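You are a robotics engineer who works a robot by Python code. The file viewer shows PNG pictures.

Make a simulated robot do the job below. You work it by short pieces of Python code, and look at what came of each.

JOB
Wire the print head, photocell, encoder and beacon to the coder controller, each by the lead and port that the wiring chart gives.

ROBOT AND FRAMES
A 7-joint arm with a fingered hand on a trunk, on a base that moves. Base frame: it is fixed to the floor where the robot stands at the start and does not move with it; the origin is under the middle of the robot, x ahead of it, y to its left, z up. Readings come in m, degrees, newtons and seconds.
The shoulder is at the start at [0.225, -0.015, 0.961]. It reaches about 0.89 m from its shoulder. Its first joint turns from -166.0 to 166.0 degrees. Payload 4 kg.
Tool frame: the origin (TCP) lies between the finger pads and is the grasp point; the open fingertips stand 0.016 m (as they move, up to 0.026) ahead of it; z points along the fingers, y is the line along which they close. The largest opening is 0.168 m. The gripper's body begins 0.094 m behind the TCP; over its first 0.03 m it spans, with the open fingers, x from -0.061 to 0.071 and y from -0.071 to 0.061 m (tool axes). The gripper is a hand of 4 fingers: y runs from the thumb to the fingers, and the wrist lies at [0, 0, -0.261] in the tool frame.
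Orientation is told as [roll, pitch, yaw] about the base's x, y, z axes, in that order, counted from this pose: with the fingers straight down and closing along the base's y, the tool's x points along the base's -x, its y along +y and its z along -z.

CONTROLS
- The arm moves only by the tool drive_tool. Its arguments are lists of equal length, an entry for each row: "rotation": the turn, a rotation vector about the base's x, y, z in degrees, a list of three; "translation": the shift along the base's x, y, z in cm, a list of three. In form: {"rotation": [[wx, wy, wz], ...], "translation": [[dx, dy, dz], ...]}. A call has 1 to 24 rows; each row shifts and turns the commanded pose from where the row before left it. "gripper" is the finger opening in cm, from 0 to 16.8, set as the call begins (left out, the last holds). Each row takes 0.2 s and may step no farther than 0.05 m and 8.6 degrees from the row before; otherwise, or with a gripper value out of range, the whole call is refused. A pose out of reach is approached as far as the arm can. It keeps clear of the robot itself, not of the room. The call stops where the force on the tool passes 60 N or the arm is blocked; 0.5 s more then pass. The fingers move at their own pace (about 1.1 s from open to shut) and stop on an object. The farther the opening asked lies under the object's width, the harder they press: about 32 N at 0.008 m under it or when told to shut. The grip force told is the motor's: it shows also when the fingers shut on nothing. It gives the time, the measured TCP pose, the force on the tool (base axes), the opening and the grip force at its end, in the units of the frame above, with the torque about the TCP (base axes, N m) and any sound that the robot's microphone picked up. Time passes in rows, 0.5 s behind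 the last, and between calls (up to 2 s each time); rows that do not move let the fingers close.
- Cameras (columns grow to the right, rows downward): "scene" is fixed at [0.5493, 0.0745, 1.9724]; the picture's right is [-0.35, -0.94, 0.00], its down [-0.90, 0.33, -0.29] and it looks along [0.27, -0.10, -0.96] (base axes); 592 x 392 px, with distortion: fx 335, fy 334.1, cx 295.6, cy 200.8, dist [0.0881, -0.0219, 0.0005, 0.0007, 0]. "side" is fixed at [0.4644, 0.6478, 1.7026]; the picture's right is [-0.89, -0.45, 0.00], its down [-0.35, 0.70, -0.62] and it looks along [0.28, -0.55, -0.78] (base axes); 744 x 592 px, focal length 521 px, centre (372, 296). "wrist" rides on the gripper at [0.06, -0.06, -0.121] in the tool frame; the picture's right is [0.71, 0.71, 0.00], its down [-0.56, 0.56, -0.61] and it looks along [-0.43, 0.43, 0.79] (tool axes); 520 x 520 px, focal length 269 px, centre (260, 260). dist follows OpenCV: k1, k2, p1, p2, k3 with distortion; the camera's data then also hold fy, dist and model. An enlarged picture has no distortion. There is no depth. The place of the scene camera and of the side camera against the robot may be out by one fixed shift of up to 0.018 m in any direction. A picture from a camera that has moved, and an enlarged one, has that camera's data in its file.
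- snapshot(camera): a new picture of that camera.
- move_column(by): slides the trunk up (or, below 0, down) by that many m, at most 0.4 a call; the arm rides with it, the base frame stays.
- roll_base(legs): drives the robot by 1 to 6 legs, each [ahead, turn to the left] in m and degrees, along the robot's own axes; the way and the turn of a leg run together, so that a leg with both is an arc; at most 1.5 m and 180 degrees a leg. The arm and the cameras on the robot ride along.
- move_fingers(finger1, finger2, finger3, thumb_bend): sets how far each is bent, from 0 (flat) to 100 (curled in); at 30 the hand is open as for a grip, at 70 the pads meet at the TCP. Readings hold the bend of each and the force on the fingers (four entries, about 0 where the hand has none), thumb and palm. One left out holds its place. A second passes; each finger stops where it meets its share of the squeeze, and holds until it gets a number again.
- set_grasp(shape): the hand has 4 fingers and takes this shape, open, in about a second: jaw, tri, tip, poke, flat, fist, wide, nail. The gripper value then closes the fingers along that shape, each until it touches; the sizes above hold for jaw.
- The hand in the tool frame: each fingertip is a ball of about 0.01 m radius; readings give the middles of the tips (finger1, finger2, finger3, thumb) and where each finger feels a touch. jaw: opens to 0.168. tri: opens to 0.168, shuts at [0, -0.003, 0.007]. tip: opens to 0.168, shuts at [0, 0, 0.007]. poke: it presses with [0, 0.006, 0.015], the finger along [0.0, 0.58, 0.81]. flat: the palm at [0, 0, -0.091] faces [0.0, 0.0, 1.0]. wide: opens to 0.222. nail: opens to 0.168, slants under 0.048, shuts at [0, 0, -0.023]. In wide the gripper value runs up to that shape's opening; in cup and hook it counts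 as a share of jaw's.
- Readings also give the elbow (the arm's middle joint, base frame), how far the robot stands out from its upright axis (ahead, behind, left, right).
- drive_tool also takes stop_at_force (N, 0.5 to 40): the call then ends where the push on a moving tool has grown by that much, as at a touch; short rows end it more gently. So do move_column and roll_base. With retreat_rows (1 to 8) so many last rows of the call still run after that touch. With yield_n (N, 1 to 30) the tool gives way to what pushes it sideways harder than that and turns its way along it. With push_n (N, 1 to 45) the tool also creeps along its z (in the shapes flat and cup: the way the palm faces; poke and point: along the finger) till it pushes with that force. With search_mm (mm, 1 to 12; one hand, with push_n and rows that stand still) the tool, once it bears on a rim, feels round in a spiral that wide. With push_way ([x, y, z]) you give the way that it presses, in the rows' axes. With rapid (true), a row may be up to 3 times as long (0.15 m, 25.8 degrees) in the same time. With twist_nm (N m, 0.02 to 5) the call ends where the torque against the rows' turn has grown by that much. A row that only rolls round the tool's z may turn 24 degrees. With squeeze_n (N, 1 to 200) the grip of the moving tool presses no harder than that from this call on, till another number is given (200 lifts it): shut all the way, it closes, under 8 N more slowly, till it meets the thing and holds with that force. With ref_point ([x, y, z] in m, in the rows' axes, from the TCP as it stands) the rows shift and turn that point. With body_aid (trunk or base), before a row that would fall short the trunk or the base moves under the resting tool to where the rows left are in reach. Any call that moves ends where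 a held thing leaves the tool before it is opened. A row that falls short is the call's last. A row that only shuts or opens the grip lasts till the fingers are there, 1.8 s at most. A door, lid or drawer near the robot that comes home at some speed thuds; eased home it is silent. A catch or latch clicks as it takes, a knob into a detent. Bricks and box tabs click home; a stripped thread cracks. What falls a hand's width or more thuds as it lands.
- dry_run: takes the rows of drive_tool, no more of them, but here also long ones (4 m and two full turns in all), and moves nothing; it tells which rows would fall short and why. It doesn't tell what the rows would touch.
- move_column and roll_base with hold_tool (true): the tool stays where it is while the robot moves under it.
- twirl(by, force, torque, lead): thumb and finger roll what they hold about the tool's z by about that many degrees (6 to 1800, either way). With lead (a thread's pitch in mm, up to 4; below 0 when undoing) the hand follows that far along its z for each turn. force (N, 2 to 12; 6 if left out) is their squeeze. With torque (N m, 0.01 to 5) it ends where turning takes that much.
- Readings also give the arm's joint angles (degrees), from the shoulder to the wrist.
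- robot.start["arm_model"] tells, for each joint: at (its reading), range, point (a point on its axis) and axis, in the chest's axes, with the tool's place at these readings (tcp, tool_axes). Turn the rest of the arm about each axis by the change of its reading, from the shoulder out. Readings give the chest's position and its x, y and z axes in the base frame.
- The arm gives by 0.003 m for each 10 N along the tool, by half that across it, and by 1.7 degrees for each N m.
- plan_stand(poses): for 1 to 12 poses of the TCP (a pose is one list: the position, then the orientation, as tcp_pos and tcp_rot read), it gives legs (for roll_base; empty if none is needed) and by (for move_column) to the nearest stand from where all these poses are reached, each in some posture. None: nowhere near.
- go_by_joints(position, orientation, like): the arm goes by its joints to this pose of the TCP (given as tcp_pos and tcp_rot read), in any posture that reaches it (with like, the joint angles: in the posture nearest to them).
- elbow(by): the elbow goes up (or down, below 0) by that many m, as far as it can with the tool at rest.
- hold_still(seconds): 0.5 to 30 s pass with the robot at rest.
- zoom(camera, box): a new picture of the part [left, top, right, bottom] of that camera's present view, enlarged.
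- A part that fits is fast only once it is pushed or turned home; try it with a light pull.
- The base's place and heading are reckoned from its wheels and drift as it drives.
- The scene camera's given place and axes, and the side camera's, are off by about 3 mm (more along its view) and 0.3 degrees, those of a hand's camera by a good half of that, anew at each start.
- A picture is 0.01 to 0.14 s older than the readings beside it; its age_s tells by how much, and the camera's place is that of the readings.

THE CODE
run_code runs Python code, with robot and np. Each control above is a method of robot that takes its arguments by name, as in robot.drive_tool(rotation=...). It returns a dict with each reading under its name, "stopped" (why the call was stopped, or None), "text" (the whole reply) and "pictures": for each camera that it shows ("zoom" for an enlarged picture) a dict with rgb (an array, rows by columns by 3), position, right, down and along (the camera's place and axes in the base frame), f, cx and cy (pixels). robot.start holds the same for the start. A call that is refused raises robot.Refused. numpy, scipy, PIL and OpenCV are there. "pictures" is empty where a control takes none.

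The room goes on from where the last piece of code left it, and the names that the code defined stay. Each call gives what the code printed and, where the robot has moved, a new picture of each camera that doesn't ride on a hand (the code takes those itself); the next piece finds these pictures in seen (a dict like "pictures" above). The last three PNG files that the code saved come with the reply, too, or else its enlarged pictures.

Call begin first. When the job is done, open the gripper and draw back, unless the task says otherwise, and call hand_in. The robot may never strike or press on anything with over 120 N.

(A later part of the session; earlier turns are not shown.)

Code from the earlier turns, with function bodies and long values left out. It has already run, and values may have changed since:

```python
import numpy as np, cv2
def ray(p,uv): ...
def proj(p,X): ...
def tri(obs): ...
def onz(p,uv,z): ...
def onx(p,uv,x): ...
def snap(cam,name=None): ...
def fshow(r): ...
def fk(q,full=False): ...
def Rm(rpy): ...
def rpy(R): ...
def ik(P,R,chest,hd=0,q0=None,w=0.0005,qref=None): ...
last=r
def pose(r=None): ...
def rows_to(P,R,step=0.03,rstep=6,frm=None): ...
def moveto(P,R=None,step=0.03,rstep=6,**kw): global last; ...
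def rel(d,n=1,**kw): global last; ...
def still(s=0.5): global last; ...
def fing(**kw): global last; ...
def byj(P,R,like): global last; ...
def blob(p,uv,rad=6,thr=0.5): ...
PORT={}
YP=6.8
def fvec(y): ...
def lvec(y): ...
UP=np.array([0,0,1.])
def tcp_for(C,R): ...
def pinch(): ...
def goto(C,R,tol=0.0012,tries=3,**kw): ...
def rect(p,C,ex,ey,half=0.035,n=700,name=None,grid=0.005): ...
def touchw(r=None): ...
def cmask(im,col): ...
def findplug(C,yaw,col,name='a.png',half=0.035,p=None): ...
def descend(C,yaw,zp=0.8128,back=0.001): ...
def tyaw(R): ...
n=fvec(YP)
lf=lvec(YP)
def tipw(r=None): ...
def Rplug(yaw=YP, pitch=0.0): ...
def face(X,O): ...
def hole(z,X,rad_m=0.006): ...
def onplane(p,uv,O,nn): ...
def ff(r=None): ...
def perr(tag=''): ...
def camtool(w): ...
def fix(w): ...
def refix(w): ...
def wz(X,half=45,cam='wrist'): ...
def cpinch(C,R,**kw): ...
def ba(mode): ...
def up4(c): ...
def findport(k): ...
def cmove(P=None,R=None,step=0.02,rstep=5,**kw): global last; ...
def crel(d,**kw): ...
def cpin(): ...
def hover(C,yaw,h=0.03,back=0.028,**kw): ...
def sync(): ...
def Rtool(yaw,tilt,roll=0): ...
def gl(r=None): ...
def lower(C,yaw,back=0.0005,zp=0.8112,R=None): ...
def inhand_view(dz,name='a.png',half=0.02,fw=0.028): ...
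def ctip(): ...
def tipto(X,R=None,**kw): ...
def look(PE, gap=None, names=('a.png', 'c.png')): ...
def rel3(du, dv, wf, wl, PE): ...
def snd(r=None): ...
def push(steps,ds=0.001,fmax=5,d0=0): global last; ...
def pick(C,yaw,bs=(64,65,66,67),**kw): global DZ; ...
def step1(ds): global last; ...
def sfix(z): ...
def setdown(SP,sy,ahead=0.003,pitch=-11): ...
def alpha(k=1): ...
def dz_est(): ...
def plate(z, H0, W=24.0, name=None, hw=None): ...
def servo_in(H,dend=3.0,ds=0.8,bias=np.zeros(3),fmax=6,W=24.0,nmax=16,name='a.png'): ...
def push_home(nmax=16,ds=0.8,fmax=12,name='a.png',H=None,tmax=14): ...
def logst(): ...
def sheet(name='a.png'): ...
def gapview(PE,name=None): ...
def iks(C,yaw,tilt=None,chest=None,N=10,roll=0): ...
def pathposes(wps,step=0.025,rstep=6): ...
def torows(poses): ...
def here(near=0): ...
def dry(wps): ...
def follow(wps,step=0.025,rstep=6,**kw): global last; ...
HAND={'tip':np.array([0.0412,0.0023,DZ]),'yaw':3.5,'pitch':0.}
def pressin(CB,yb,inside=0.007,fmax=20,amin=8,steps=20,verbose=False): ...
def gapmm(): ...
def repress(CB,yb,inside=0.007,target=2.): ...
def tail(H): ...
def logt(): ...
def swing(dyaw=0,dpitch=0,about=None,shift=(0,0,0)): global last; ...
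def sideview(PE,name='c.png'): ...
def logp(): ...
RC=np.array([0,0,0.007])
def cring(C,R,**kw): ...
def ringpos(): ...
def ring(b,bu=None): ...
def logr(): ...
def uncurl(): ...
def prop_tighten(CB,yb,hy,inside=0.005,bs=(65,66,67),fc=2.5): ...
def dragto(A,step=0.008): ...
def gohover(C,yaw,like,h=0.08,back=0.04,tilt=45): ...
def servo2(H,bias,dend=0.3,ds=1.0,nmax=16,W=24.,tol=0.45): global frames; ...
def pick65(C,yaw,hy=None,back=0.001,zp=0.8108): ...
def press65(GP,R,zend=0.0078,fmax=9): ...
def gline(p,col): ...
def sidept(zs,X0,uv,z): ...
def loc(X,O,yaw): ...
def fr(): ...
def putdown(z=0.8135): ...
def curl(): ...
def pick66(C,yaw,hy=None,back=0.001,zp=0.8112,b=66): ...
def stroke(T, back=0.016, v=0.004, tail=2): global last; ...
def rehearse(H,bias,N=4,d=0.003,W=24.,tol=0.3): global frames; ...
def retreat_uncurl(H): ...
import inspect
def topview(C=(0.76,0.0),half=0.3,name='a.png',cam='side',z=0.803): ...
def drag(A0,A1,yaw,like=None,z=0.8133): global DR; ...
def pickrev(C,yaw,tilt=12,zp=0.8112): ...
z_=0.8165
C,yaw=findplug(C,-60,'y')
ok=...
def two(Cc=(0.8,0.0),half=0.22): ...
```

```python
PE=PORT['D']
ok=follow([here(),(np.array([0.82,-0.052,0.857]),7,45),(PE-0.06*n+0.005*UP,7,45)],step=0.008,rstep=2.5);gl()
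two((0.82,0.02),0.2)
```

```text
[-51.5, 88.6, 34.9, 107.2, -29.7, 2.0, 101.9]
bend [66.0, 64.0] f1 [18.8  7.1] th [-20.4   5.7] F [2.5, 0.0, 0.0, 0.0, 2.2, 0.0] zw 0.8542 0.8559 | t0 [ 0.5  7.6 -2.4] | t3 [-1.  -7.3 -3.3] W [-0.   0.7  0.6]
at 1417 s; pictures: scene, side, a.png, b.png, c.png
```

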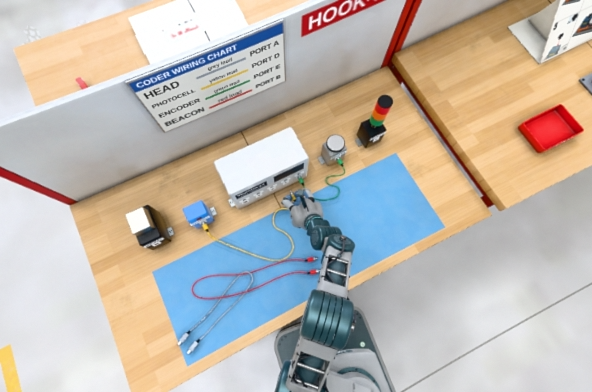

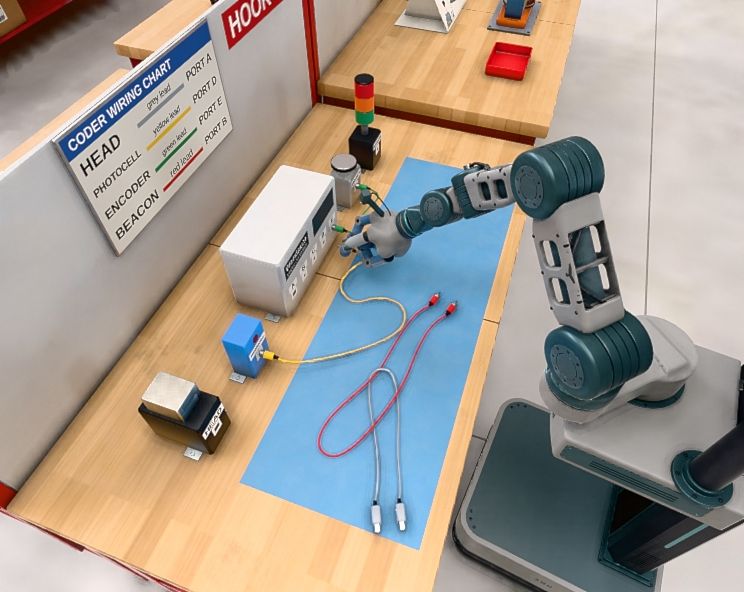

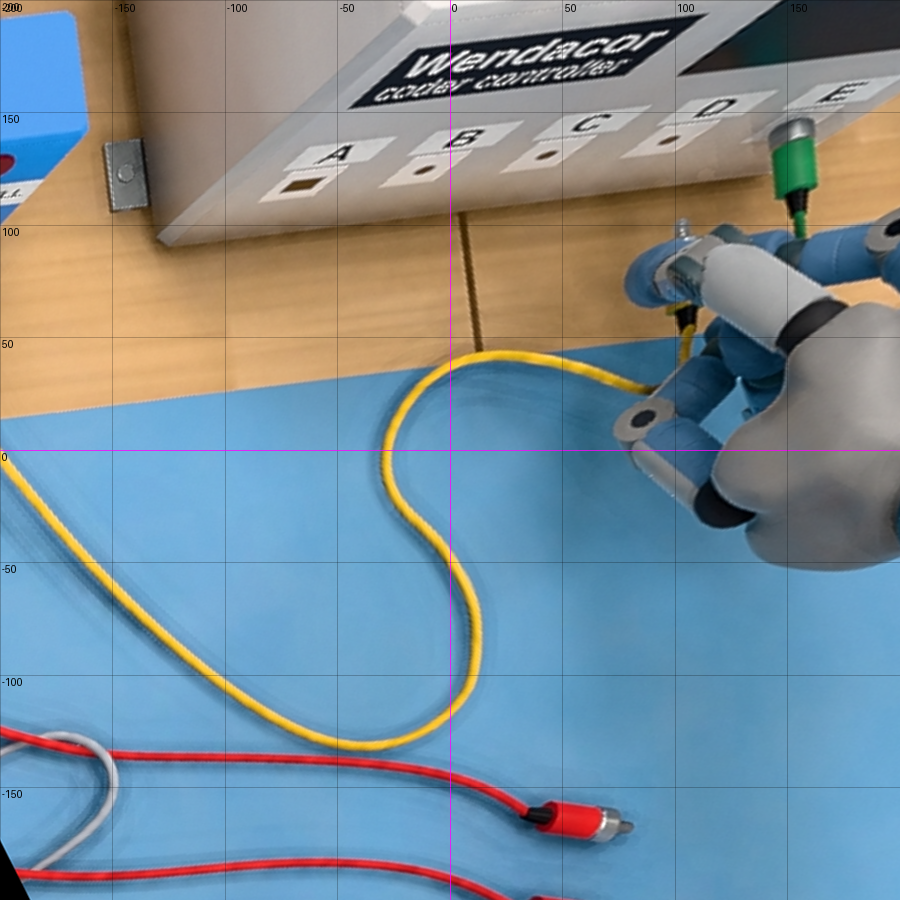

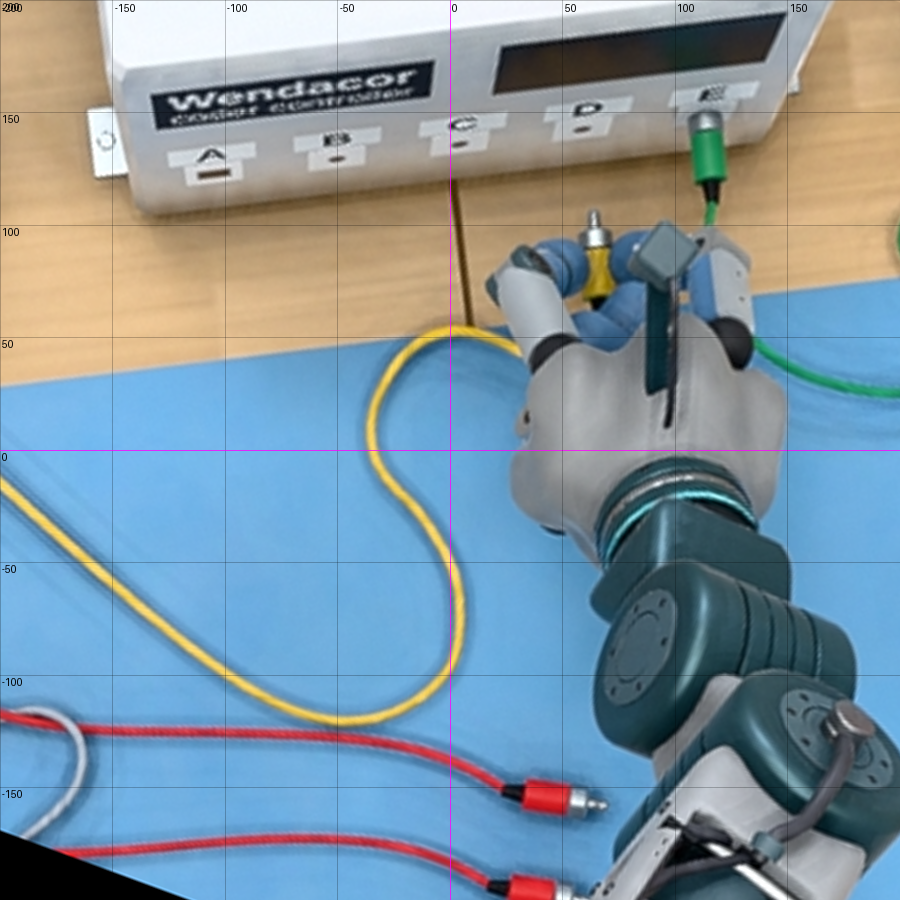

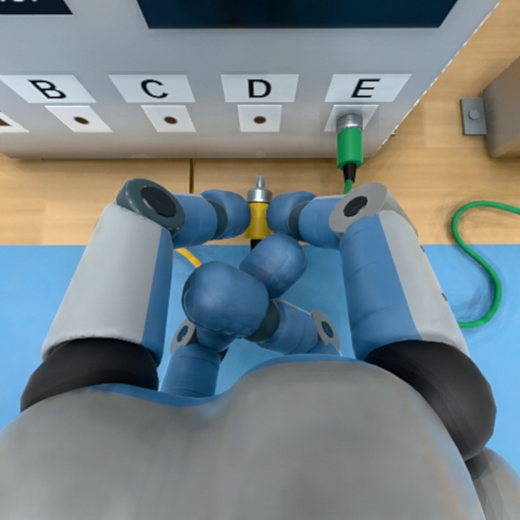

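```python
ok=follow([here(),(np.array([0.835,-0.035,0.825]),7,45)],step=0.008,rstep=2.5);gl()
putdown()
C=np.array([0.836,-0.035,0.807])
gohover(C,7,[-20,50,25,120,-20,0,105],h=0.05,back=0.025)
hover(C,7,h=0.035,back=0.022);C,yaw=findplug(C,7,'y');print(C,yaw,last['joint angles'])
topview((0.82,0.02),0.2,name='b.png');
```

```text
[-54.6, 93.9, 36.0, 115.0, -31.0, -4.9, 95.9]
bend [66.0, 64.0] f1 [18.8  5.5] th [-20.4   5.7] F [2.4, 0.1, 0.0, 0.1, 2.1, 0.1] zw 0.8258 0.8263 | t0 [ 1.9  7.7 -3.4] | t3 [-0.2 -7.5 -3.8] W [-0.6  0.2 -0.7]
[-53.5, 96.9, 32.5, 120.4, -33.5, -4.4, 91.4] None
width 0.0137 len 0.0217 off [-0.      0.0009] dyaw -3.5
[ 0.8368 -0.0349  0.807 ] 3.5 [-53.6, 96.5, 34.3, 119.4, -33.3, -5.3, 91.3]
at 1424 s; pictures: scene, side, a.png, b.png
```

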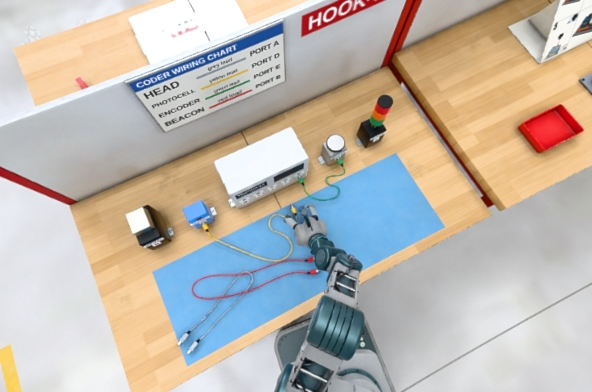

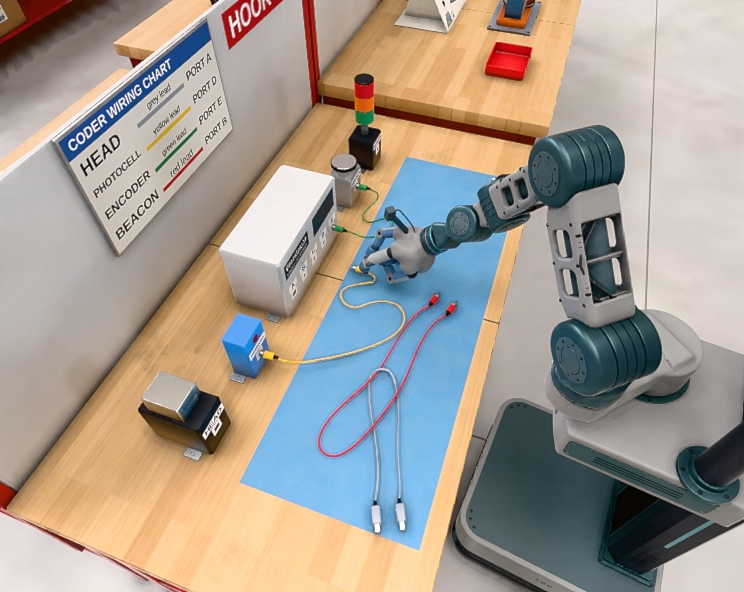

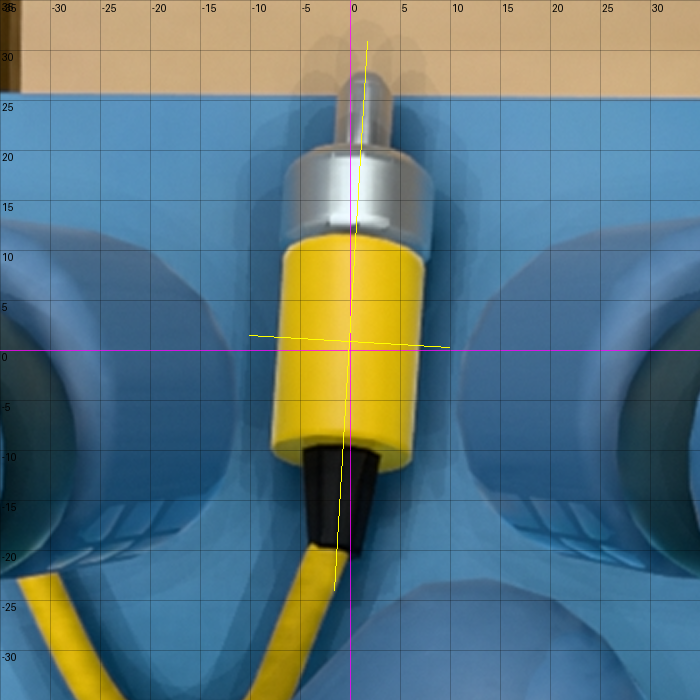

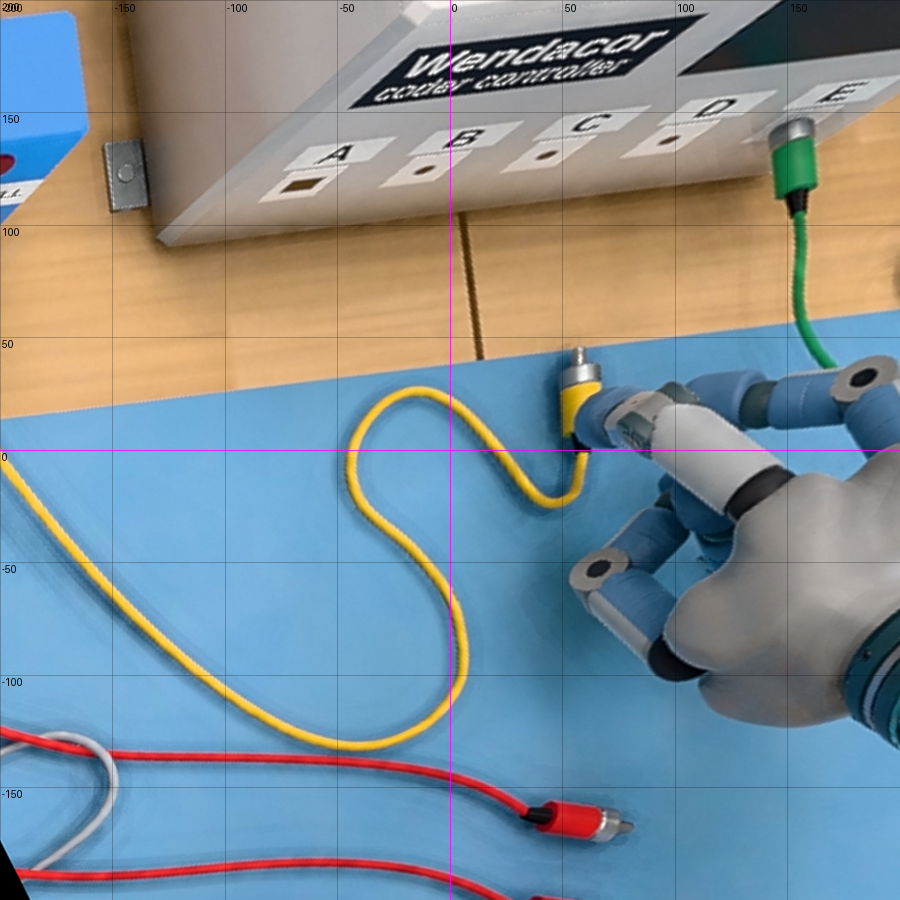

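```python
pick66(C,yaw)
DZ=dz_est();print(DZ)
inhand_view(DZ);snap('wrist','b.png');
```

```text
offset [-0.2 -0.  -0.5] [0.5 0.6 0.4]
bend [62.0, 62.0] f1 [26.2  6.6] th [-26.8   5.5] F [0.0, 0.0, 0.0, 0.1, 0.1, 0.0] zw 0.8151 0.8160 W [ 0.5  0.2 -0.3]
bend [64.0, 64.0] f1 [22.5  6.8] th [-22.    5.6] F [0.1, 0.0, 0.0, 0.0, 0.2, 0.0] zw 0.8128 0.8139 W [0.3 0.5 0.3]
bend [65.0, 66.0] f1 [19.1  7. ] th [-18.    6.4] F [7.8, 0.0, 0.0, 0.0, 8.5, 0.0] zw 0.8134 0.8128 | t0 [-1.   6.2 -3.2] | t3 [ 0.8 -6.8 -3. ] W [0.7 0.5 3.5]
bend [65.0, 66.0] f1 [19.1  7. ] th [-16.9   5.8] F [7.7, 0.0, 0.0, 0.0, 7.9, 0.0] zw 0.8178 0.8173 | t0 [-1.1  5.2 -2.7] | t3 [ 0.7 -7.3 -4. ] W [ 0.8 -0.7 -0. ]
bend [65.0, 66.0] f1 [19.1  7. ] th [-16.9   5.8] F [7.6, 0.1, 0.0, 0.0, 7.7, 0.0] zw 0.8176 0.8171 | t0 [ 0.1  5.4 -3.8] | t3 [ 1.1 -7.4 -3.2] W [-0.4 -0.7  0.4]
pad mid [ 0.0136 -0.0006  0.0045] alpha 26.4
-0.0015864488723459054
at 1435 s; pictures: scene, side, a.png, b.png
```

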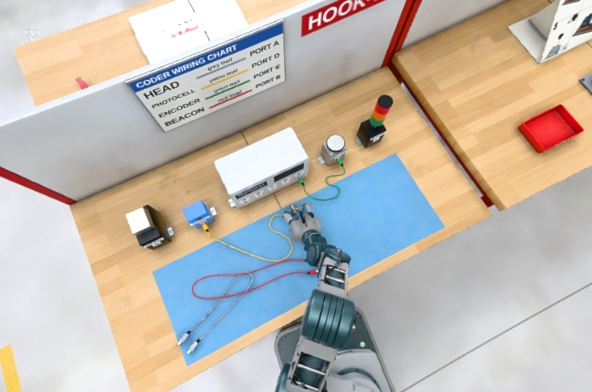

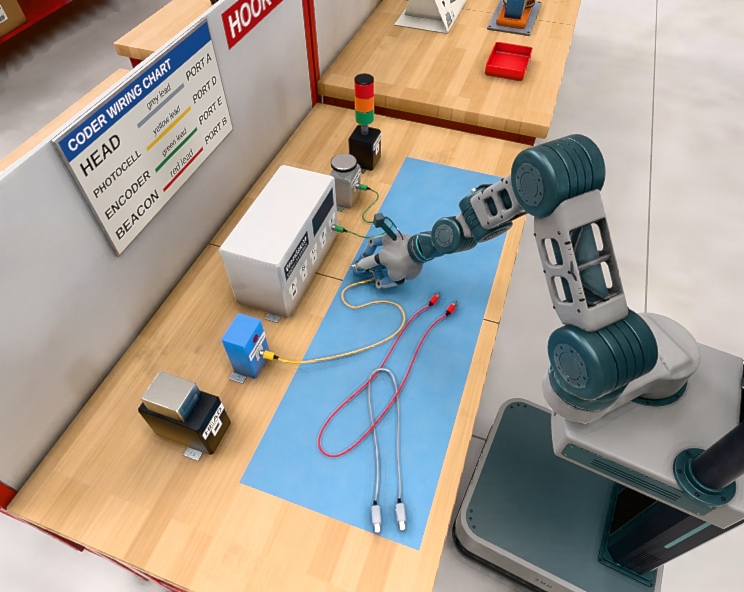

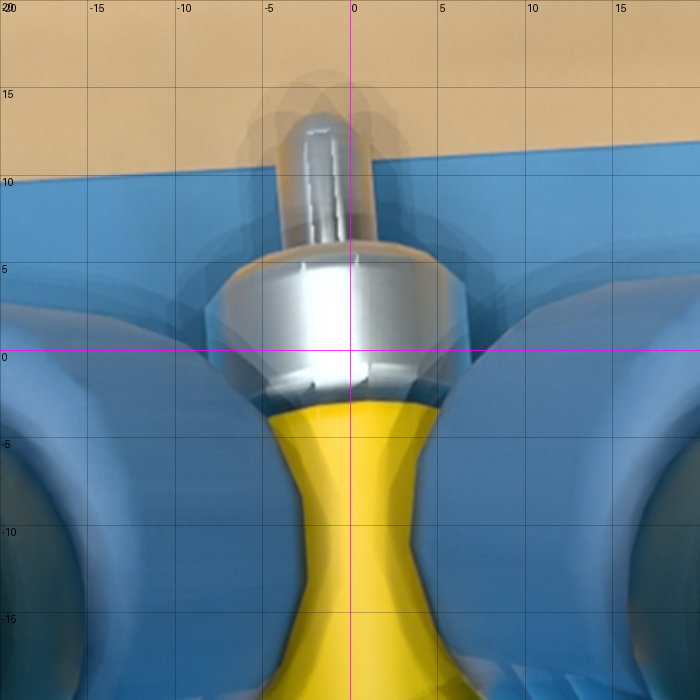

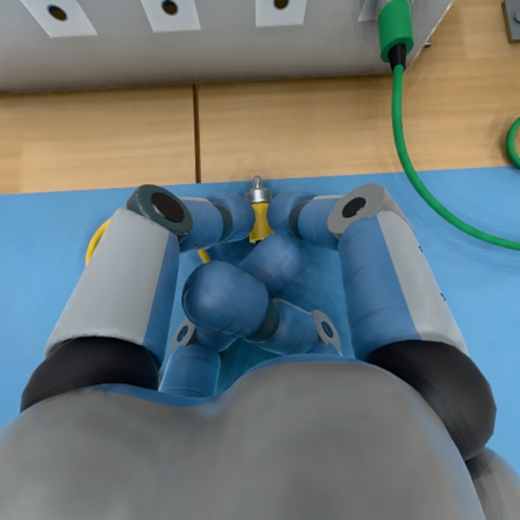

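```python
HAND.update(tip=np.array([0.0406,0.0015,-0.0014]),yaw=4.0,pitch=0.0,roll=8.0)
PE=PORT['D']+0.0016*n+0.0011*lf+0.0006*UP
crel([0,0,0.02],step=0.005)
tipto(PE-0.045*n,step=0.007,rstep=2.5);tipto(PE-0.02*n,step=0.006);gl()
sync();gl()
DZ=dz_est();print(DZ)
inhand_view(DZ);snap('wrist','b.png');zs=sideview(PE)
```

```text
bend [65.0, 66.0] f1 [19.1  7. ] th [-16.9   5.8] F [7.6, 0.0, 0.1, 0.1, 7.6, 0.1] zw 0.8578 0.8537 | t0 [-0.1  6.  -3.6] | t3 [ 1.1 -6.9 -3.1] W [ 0.   0.4 -0.7]
bend [65.0, 66.0] f1 [19.1  7. ] th [-16.9   5.8] F [7.5, 0.0, 0.0, 0.1, 7.6, 0.0] zw 0.8566 0.8525 | t0 [-0.6  6.2 -3.2] | t3 [ 0.7 -6.6 -2.6] W [-0.4 -0.4 -0.9]
pad mid [ 0.0136 -0.0006  0.0045] alpha 24.9
-0.0012607776240652823
at 1440 s; pictures: scene, side, a.png, b.png, c.png
```

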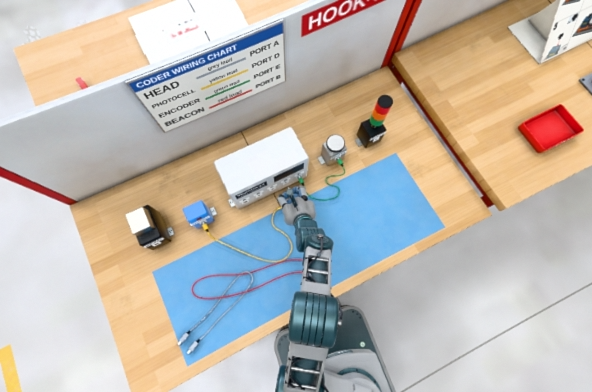

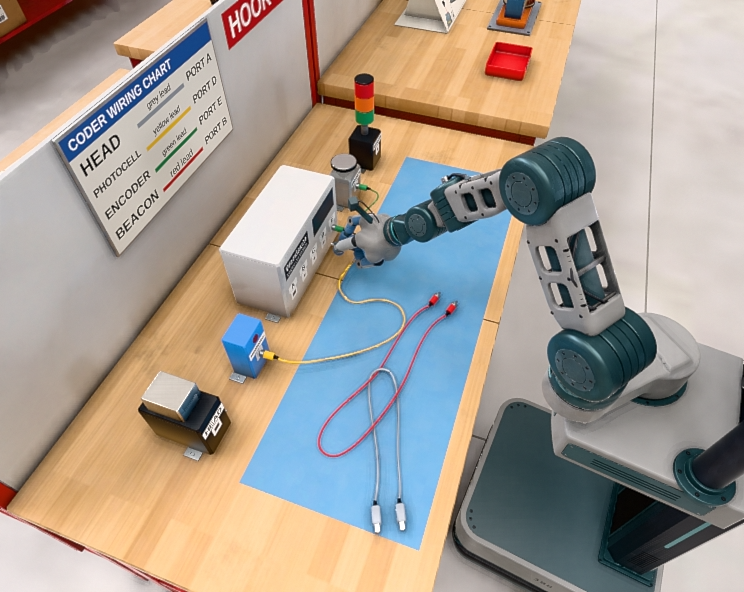

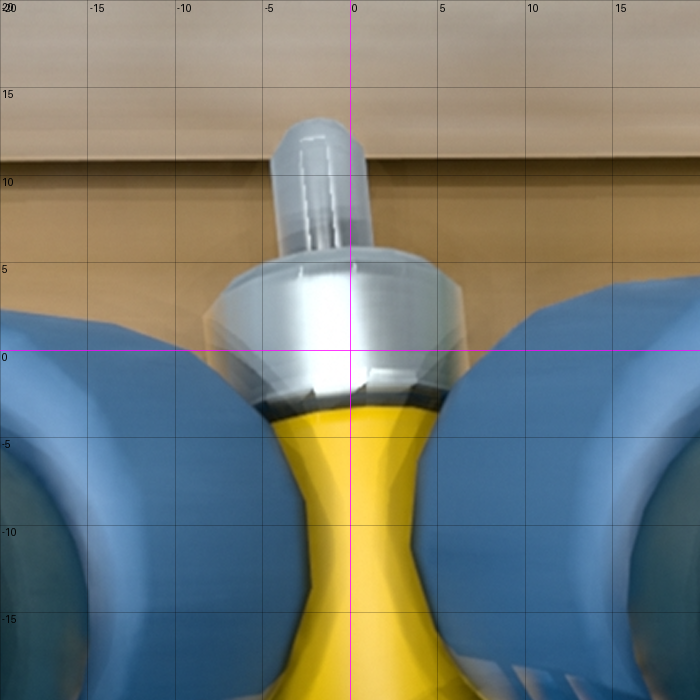

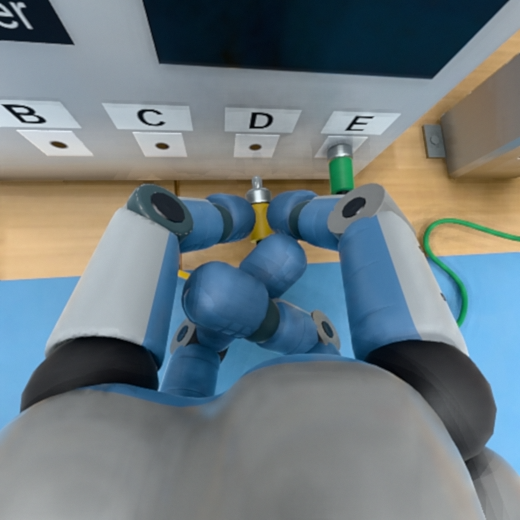

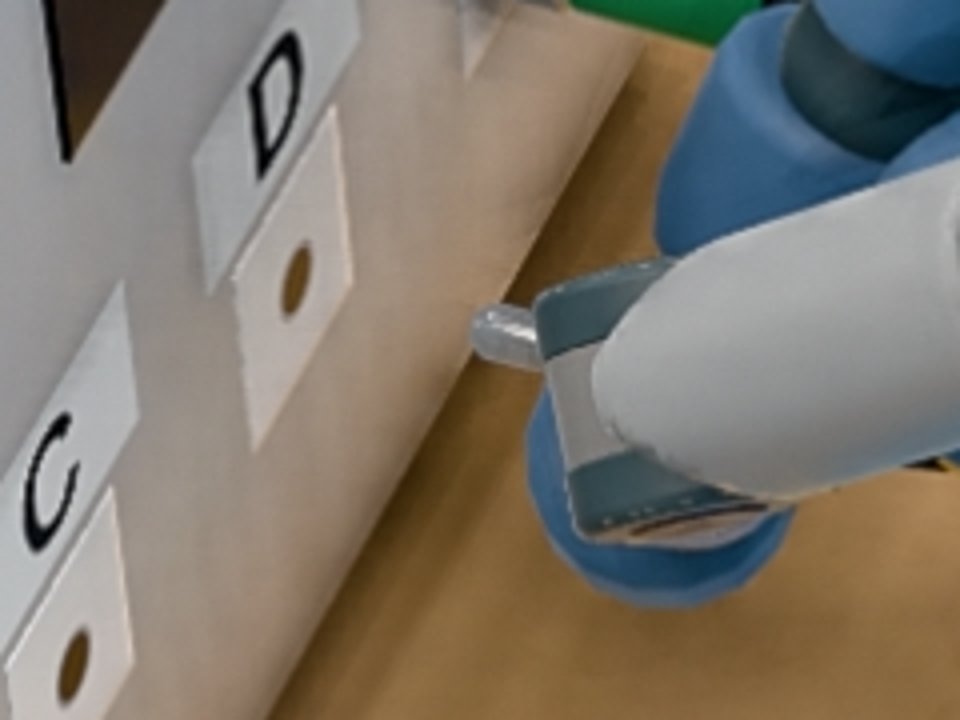

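```python
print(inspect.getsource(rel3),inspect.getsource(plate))
HAND.update(tip=np.array([0.0402,0.0019,-0.0013]),yaw=4.5)
tipto(PE-0.006*n,step=0.005);gl()
L=look(PE)
H=plate(L['z'],onz(L['z'],hole(L['z'],PE),0.85));print(H,face(H,PE),face(ctip(),H))
```

```text
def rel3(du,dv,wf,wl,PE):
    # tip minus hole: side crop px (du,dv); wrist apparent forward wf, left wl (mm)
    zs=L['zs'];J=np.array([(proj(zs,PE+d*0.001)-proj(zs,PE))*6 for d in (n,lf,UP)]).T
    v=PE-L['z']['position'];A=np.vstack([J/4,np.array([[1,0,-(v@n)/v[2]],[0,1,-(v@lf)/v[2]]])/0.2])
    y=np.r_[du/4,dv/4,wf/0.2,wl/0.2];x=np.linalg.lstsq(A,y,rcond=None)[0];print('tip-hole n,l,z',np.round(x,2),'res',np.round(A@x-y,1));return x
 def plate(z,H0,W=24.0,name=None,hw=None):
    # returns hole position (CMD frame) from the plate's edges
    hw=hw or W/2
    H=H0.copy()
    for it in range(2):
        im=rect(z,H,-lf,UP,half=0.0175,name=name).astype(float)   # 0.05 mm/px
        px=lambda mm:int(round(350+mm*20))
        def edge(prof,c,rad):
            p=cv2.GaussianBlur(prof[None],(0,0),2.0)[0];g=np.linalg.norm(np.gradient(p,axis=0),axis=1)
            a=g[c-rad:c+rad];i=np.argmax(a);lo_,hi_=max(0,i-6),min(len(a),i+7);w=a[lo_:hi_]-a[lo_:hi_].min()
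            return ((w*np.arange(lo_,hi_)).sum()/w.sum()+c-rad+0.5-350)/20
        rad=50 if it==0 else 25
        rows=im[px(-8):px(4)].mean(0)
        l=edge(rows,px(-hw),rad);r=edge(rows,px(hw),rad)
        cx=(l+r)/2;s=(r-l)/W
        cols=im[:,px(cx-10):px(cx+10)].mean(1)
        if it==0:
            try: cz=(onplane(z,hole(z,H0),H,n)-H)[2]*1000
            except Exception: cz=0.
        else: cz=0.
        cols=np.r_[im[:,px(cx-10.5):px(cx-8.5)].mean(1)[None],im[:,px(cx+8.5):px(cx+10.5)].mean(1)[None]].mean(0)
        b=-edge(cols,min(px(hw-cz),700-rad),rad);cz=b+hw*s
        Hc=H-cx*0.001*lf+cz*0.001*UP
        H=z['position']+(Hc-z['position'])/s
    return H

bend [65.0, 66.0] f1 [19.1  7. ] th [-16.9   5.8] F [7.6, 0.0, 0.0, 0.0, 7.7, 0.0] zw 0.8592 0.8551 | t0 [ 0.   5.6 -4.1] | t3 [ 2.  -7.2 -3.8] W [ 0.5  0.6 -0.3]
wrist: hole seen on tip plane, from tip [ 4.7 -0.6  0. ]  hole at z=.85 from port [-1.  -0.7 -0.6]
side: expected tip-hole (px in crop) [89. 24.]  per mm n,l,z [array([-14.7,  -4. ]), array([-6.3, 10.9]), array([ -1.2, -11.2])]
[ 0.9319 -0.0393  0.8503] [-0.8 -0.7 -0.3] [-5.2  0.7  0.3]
at 1441 s; pictures: scene, side, a.png, c.png
```

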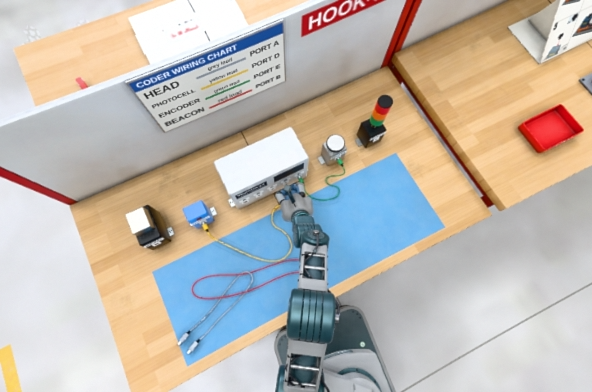

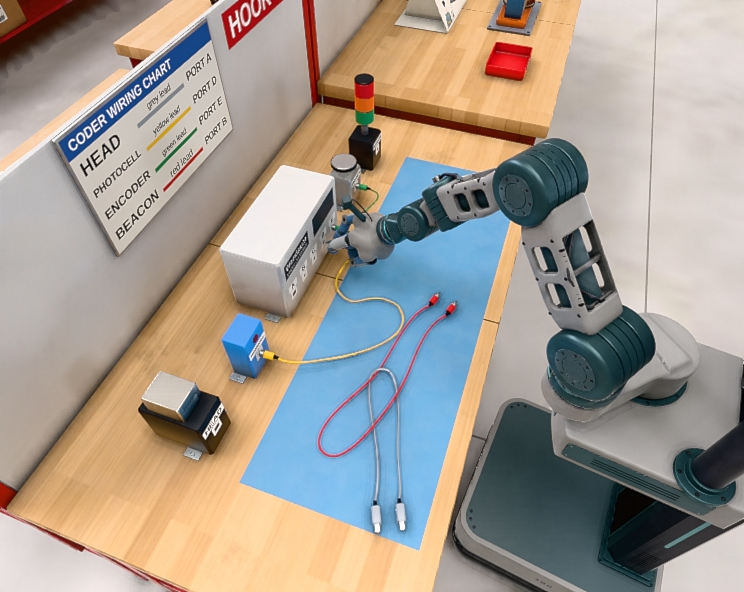

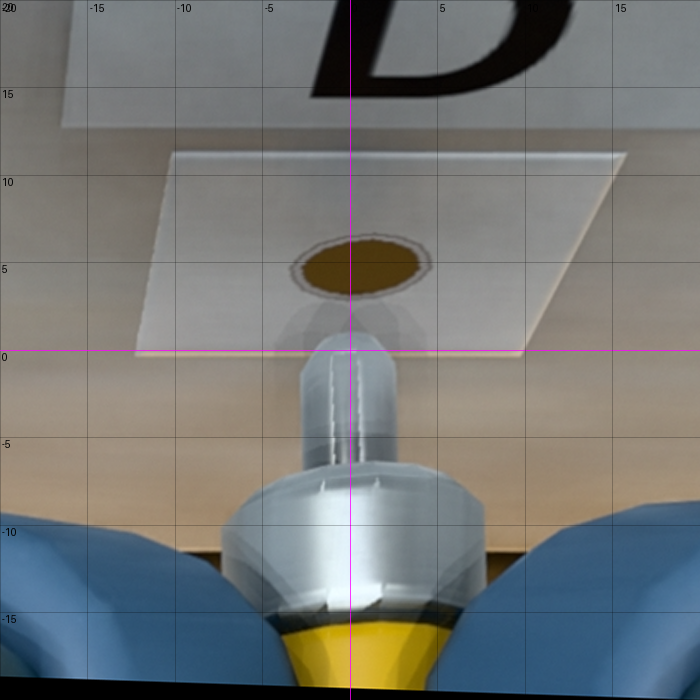

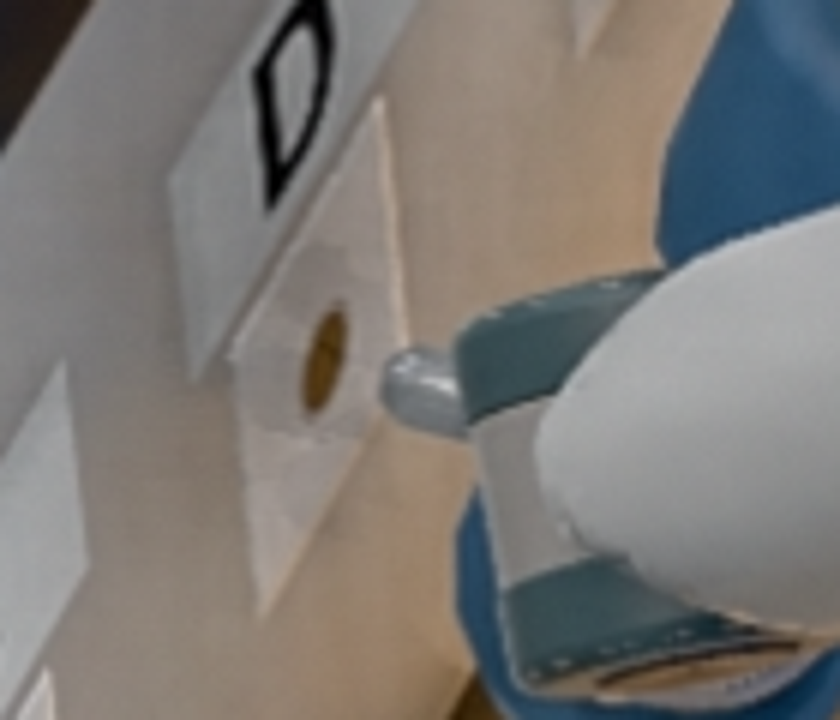

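```python
x=rel3(69,22,-4.7,0.65,PE)
bias=np.round(0.5*(x-face(ctip(),H))+0.5*np.array([0.2,0.1,0.6]),2);print(bias)
T=rehearse(H,bias);print(face(T,H))
```

```text
tip-hole n,l,z [-5.    0.74  0.56] res [-0.1 -0.1 -0.1  0. ]
[0.2  0.07 0.43]
err [ 0.7   0.77 -1.17] grip 7.5 7.4 a 27.4
err [-0.2  -0.43  1.43] grip 7.5 7.5 a 20.3
err [ 0.3  -0.53  0.23] grip 7.5 7.4 a 28.1
err [ 0.2   0.27 -0.17] grip 7.4 7.3 a 25.1
[-1.1 -0.4 -0.2]
at 1450 s; pictures: scene, side, a.png
```

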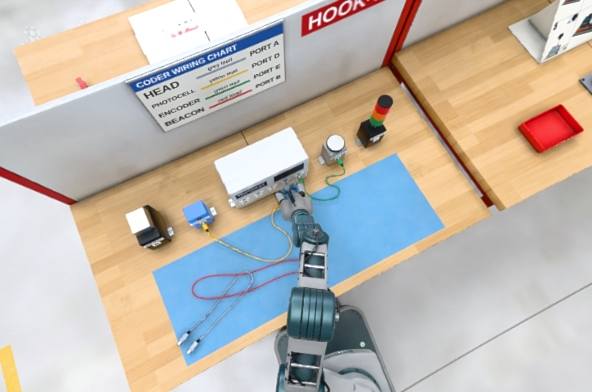

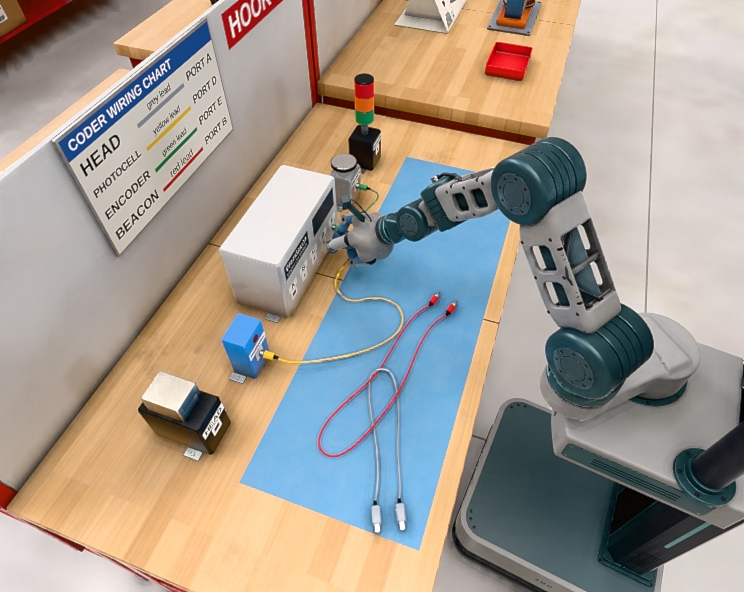

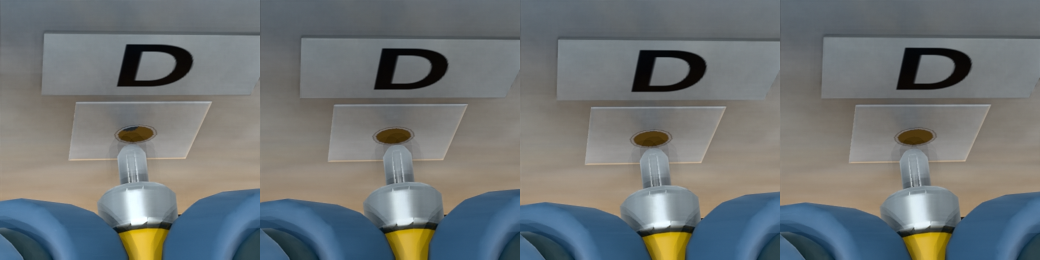

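```python
stroke(T+0.006*n,back=0.020,v=0.005,tail=0);r1=last
fing(finger1=62,thumb_bend=62)
print(r1['stopped'],r1['finger forces'],r1.get('force'),last['bend'])
z=wz(H-0.02*n,55);rect(z,H-0.02*n,-lf,n,half=0.035,name='a.png');zs=sideview(PE)
```

```text
None [2.7, 0.0, 0.0, 0.0, 3.4, 0.0] [-2.1, -0.3, -0.3] [62.0, 100.0, 87.0, 62.0]
at 1453 s; pictures: scene, side, a.png, c.png
```

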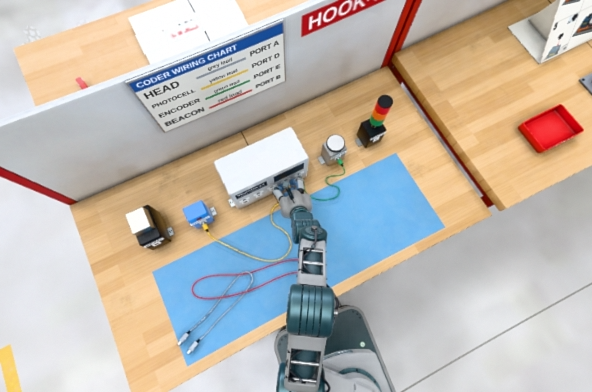

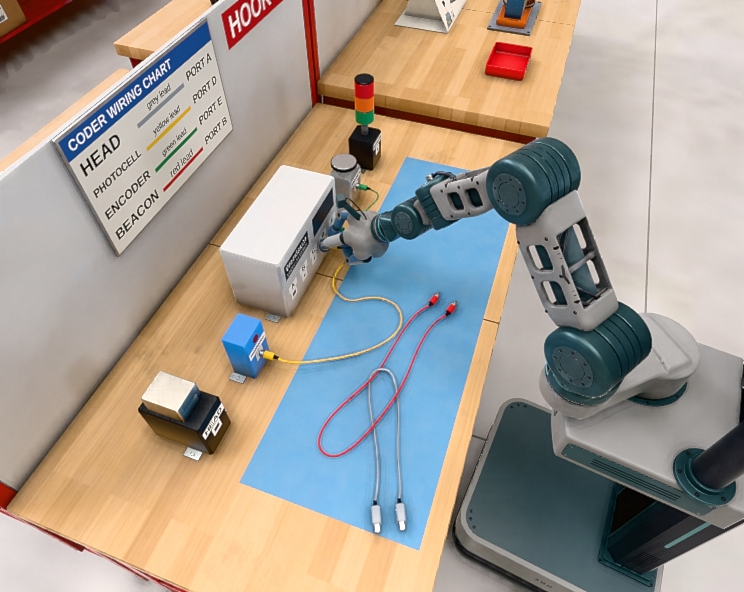

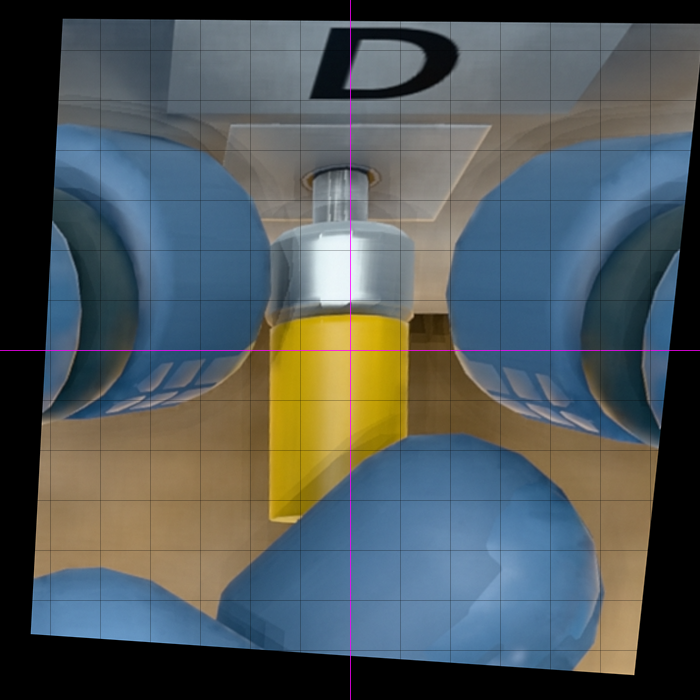

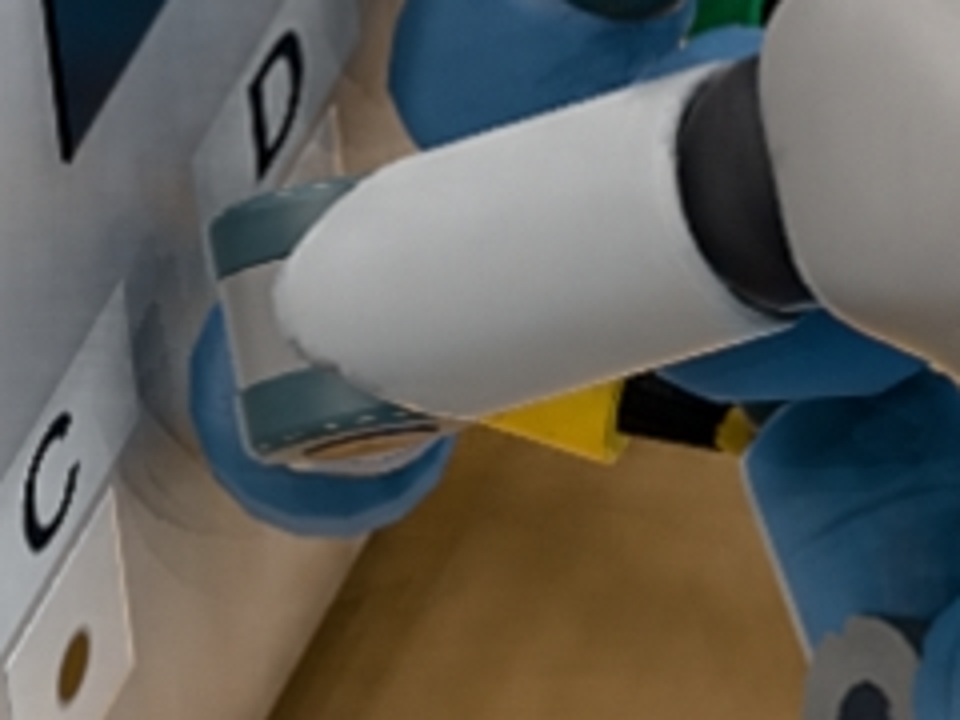

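```python
def retreat_uncurl(H):
    crel([0,0,0.014],step=0.004);crel(-0.03*n+0.02*UP,step=0.008)
    cpinch(H-0.085*n+0.07*UP,Rtool(YP,55),step=0.015,rstep=4);uncurl()
retreat_uncurl(H)
B=H-0.046*n;B[2]=0.8445
for t_ in (66,79):
    print(t_,iks(B,YP,t_,N=8))
print(last['joint angles'])
z=wz(H-0.03*n,60);rect(z,H-0.035*n,-lf,n,half=0.04,name='a.png');zs=sideview(PE)
```

```text
[62.0, 65.0, 62.0, 62.0]
66 [array([-43.,  88.,  51., 116., -54., -27.,  76.]), array([ 35., -38.,  40., 135.,  -7., -61., 127.])]
79 [array([-57., 105.,  69.,  97., -68., -30.,  68.]), array([  54.,  -80.,   64.,  119.,   67.,  -69., -156.]), array([  -4.,    9.,   64.,  132.,   65., -103., -162.]), array([ 48., -47.,  59., 125., -43., -79.,  91.])]
[-47.2, 92.4, 25.0, 121.2, -40.6, -5.8, 93.9]
at 1460 s; pictures: scene, side, a.png, c.png
```

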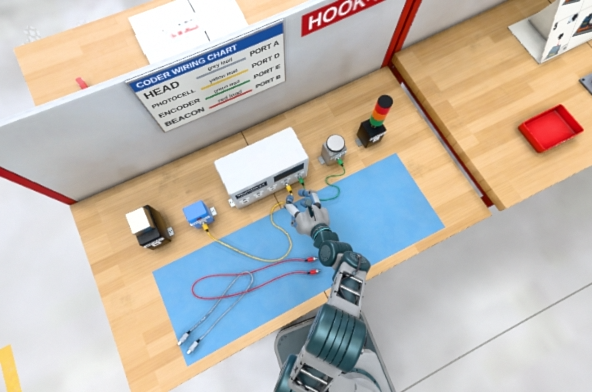

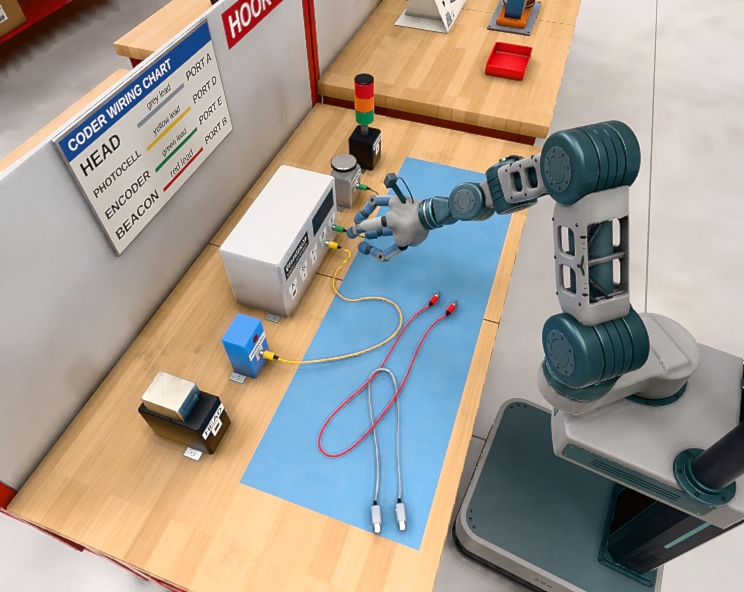

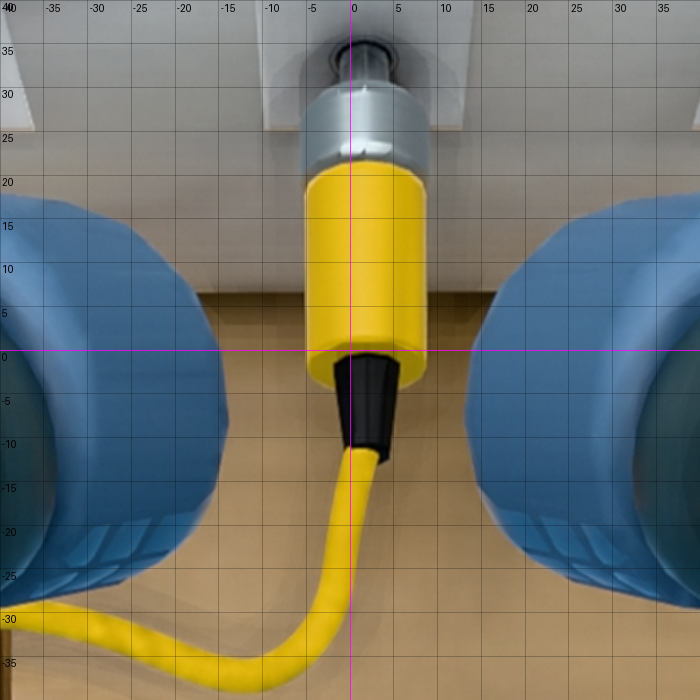

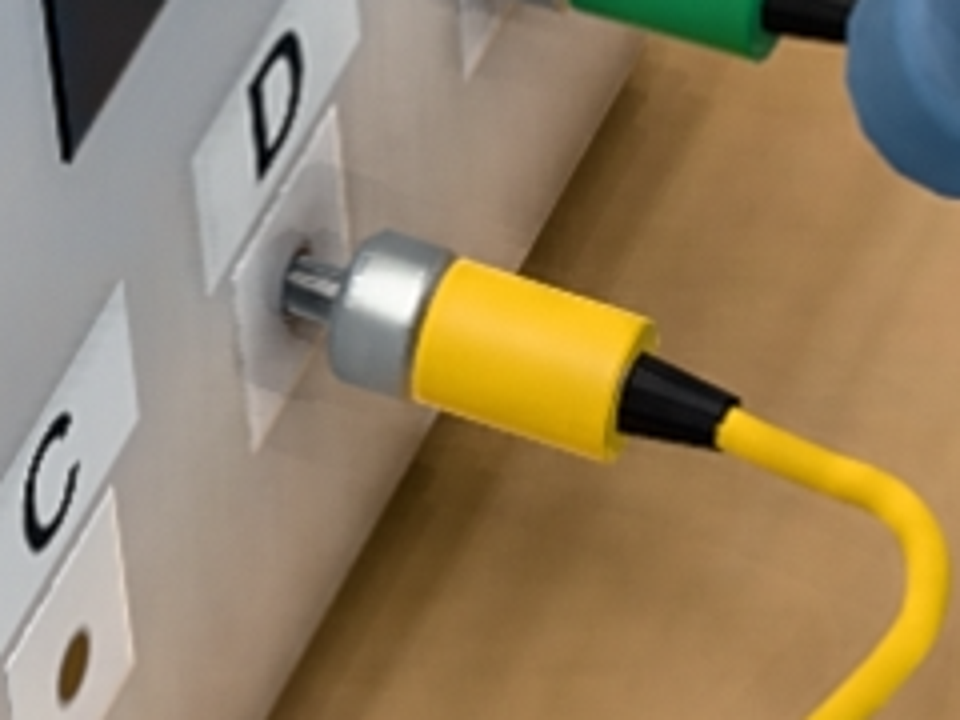

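```python
s=sfix(zs);my=cmask(zs['rgb'],'y')>0
O=H-0.035*n
def height(u,v,z=z):
    X=O-u*0.001*lf+v*0.001*n;o=z['position'];hits=[]
    for zz in np.arange(0.80,0.862,0.0005):
        P=o+(X-o)*(zz-o[2])/(X[2]-o[2]);a=proj(s,P)
        if 0<=a[0]<my.shape[1] and 0<=a[1]<my.shape[0] and my[int(a[1]),int(a[0])]: hits.append(face(P,H))
    return np.array(hits)
for u,v in [(1,-14),(-2,-27),(-7,-35),(-14,-37),(-22,-34.5),(-30,-31.5),(-38,-30)]:
    h=height(u,v);print((u,v),h[[0,len(h)//2,-1]].tolist() if len(h) else None)
print(RC,np.round(np.array(last['fingertips'])*1000,1))
for t_ in (60,69,79):
    R=Rtool(YP,t_);print(t_,[face(R@(np.array(t)-RC),0*H).tolist() for t in last['fingertips']])
snap('wrist','b.png');
```

```text
(1, -14) [[-44.1, -1.0, -9.8], [-45.9, -1.0, -6.3], [-47.4, -1.0, -3.3]]
(-2, -27) [[-58.2, 2.1, -8.8], [-59.7, 2.1, -5.3], [-61.0, 2.0, -2.3]]
(-7, -35) [[-53.8, 8.4, -41.3], [-61.2, 7.8, -22.3], [-68.7, 7.1, -3.3]]
(-14, -37) [[-64.2, 15.4, -20.3], [-68.1, 14.7, -10.3], [-71.9, 14.0, -0.3]]
(-22, -34.5) [[-60.5, 24.5, -22.8], [-67.4, 22.6, -5.3], [-73.9, 20.8, 11.2]]
(-30, -31.5) [[-45.9, 37.5, -50.3], [-56.5, 33.6, -24.3], [-66.6, 30.0, 0.2]]
(-38, -30) [[-44.0, 47.5, -50.3], [-55.3, 42.4, -23.3], [-66.6, 37.3, 3.7]]
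[0.    0.    0.007] [[ 26.    0.    6.9]
 [  0.4  22.3   4.3]
 [-25.7  -0.8   7.6]
 [ -0.6 -25.8   6.3]]
60 [[9.1, -18.4, 16.0], [-10.1, -16.1, -12.1], [-8.3, 18.7, -15.5], [8.3, 18.7, 15.8]]
69 [[6.5, -18.4, 17.2], [-8.1, -16.1, -13.5], [-5.7, 18.7, -16.7], [5.7, 18.7, 16.9]]
79 [[3.4, -18.4, 18.1], [-5.6, -16.1, -14.7], [-2.8, 18.7, -17.4], [2.7, 18.7, 17.6]]
at 1460 s; pictures: b.png
```

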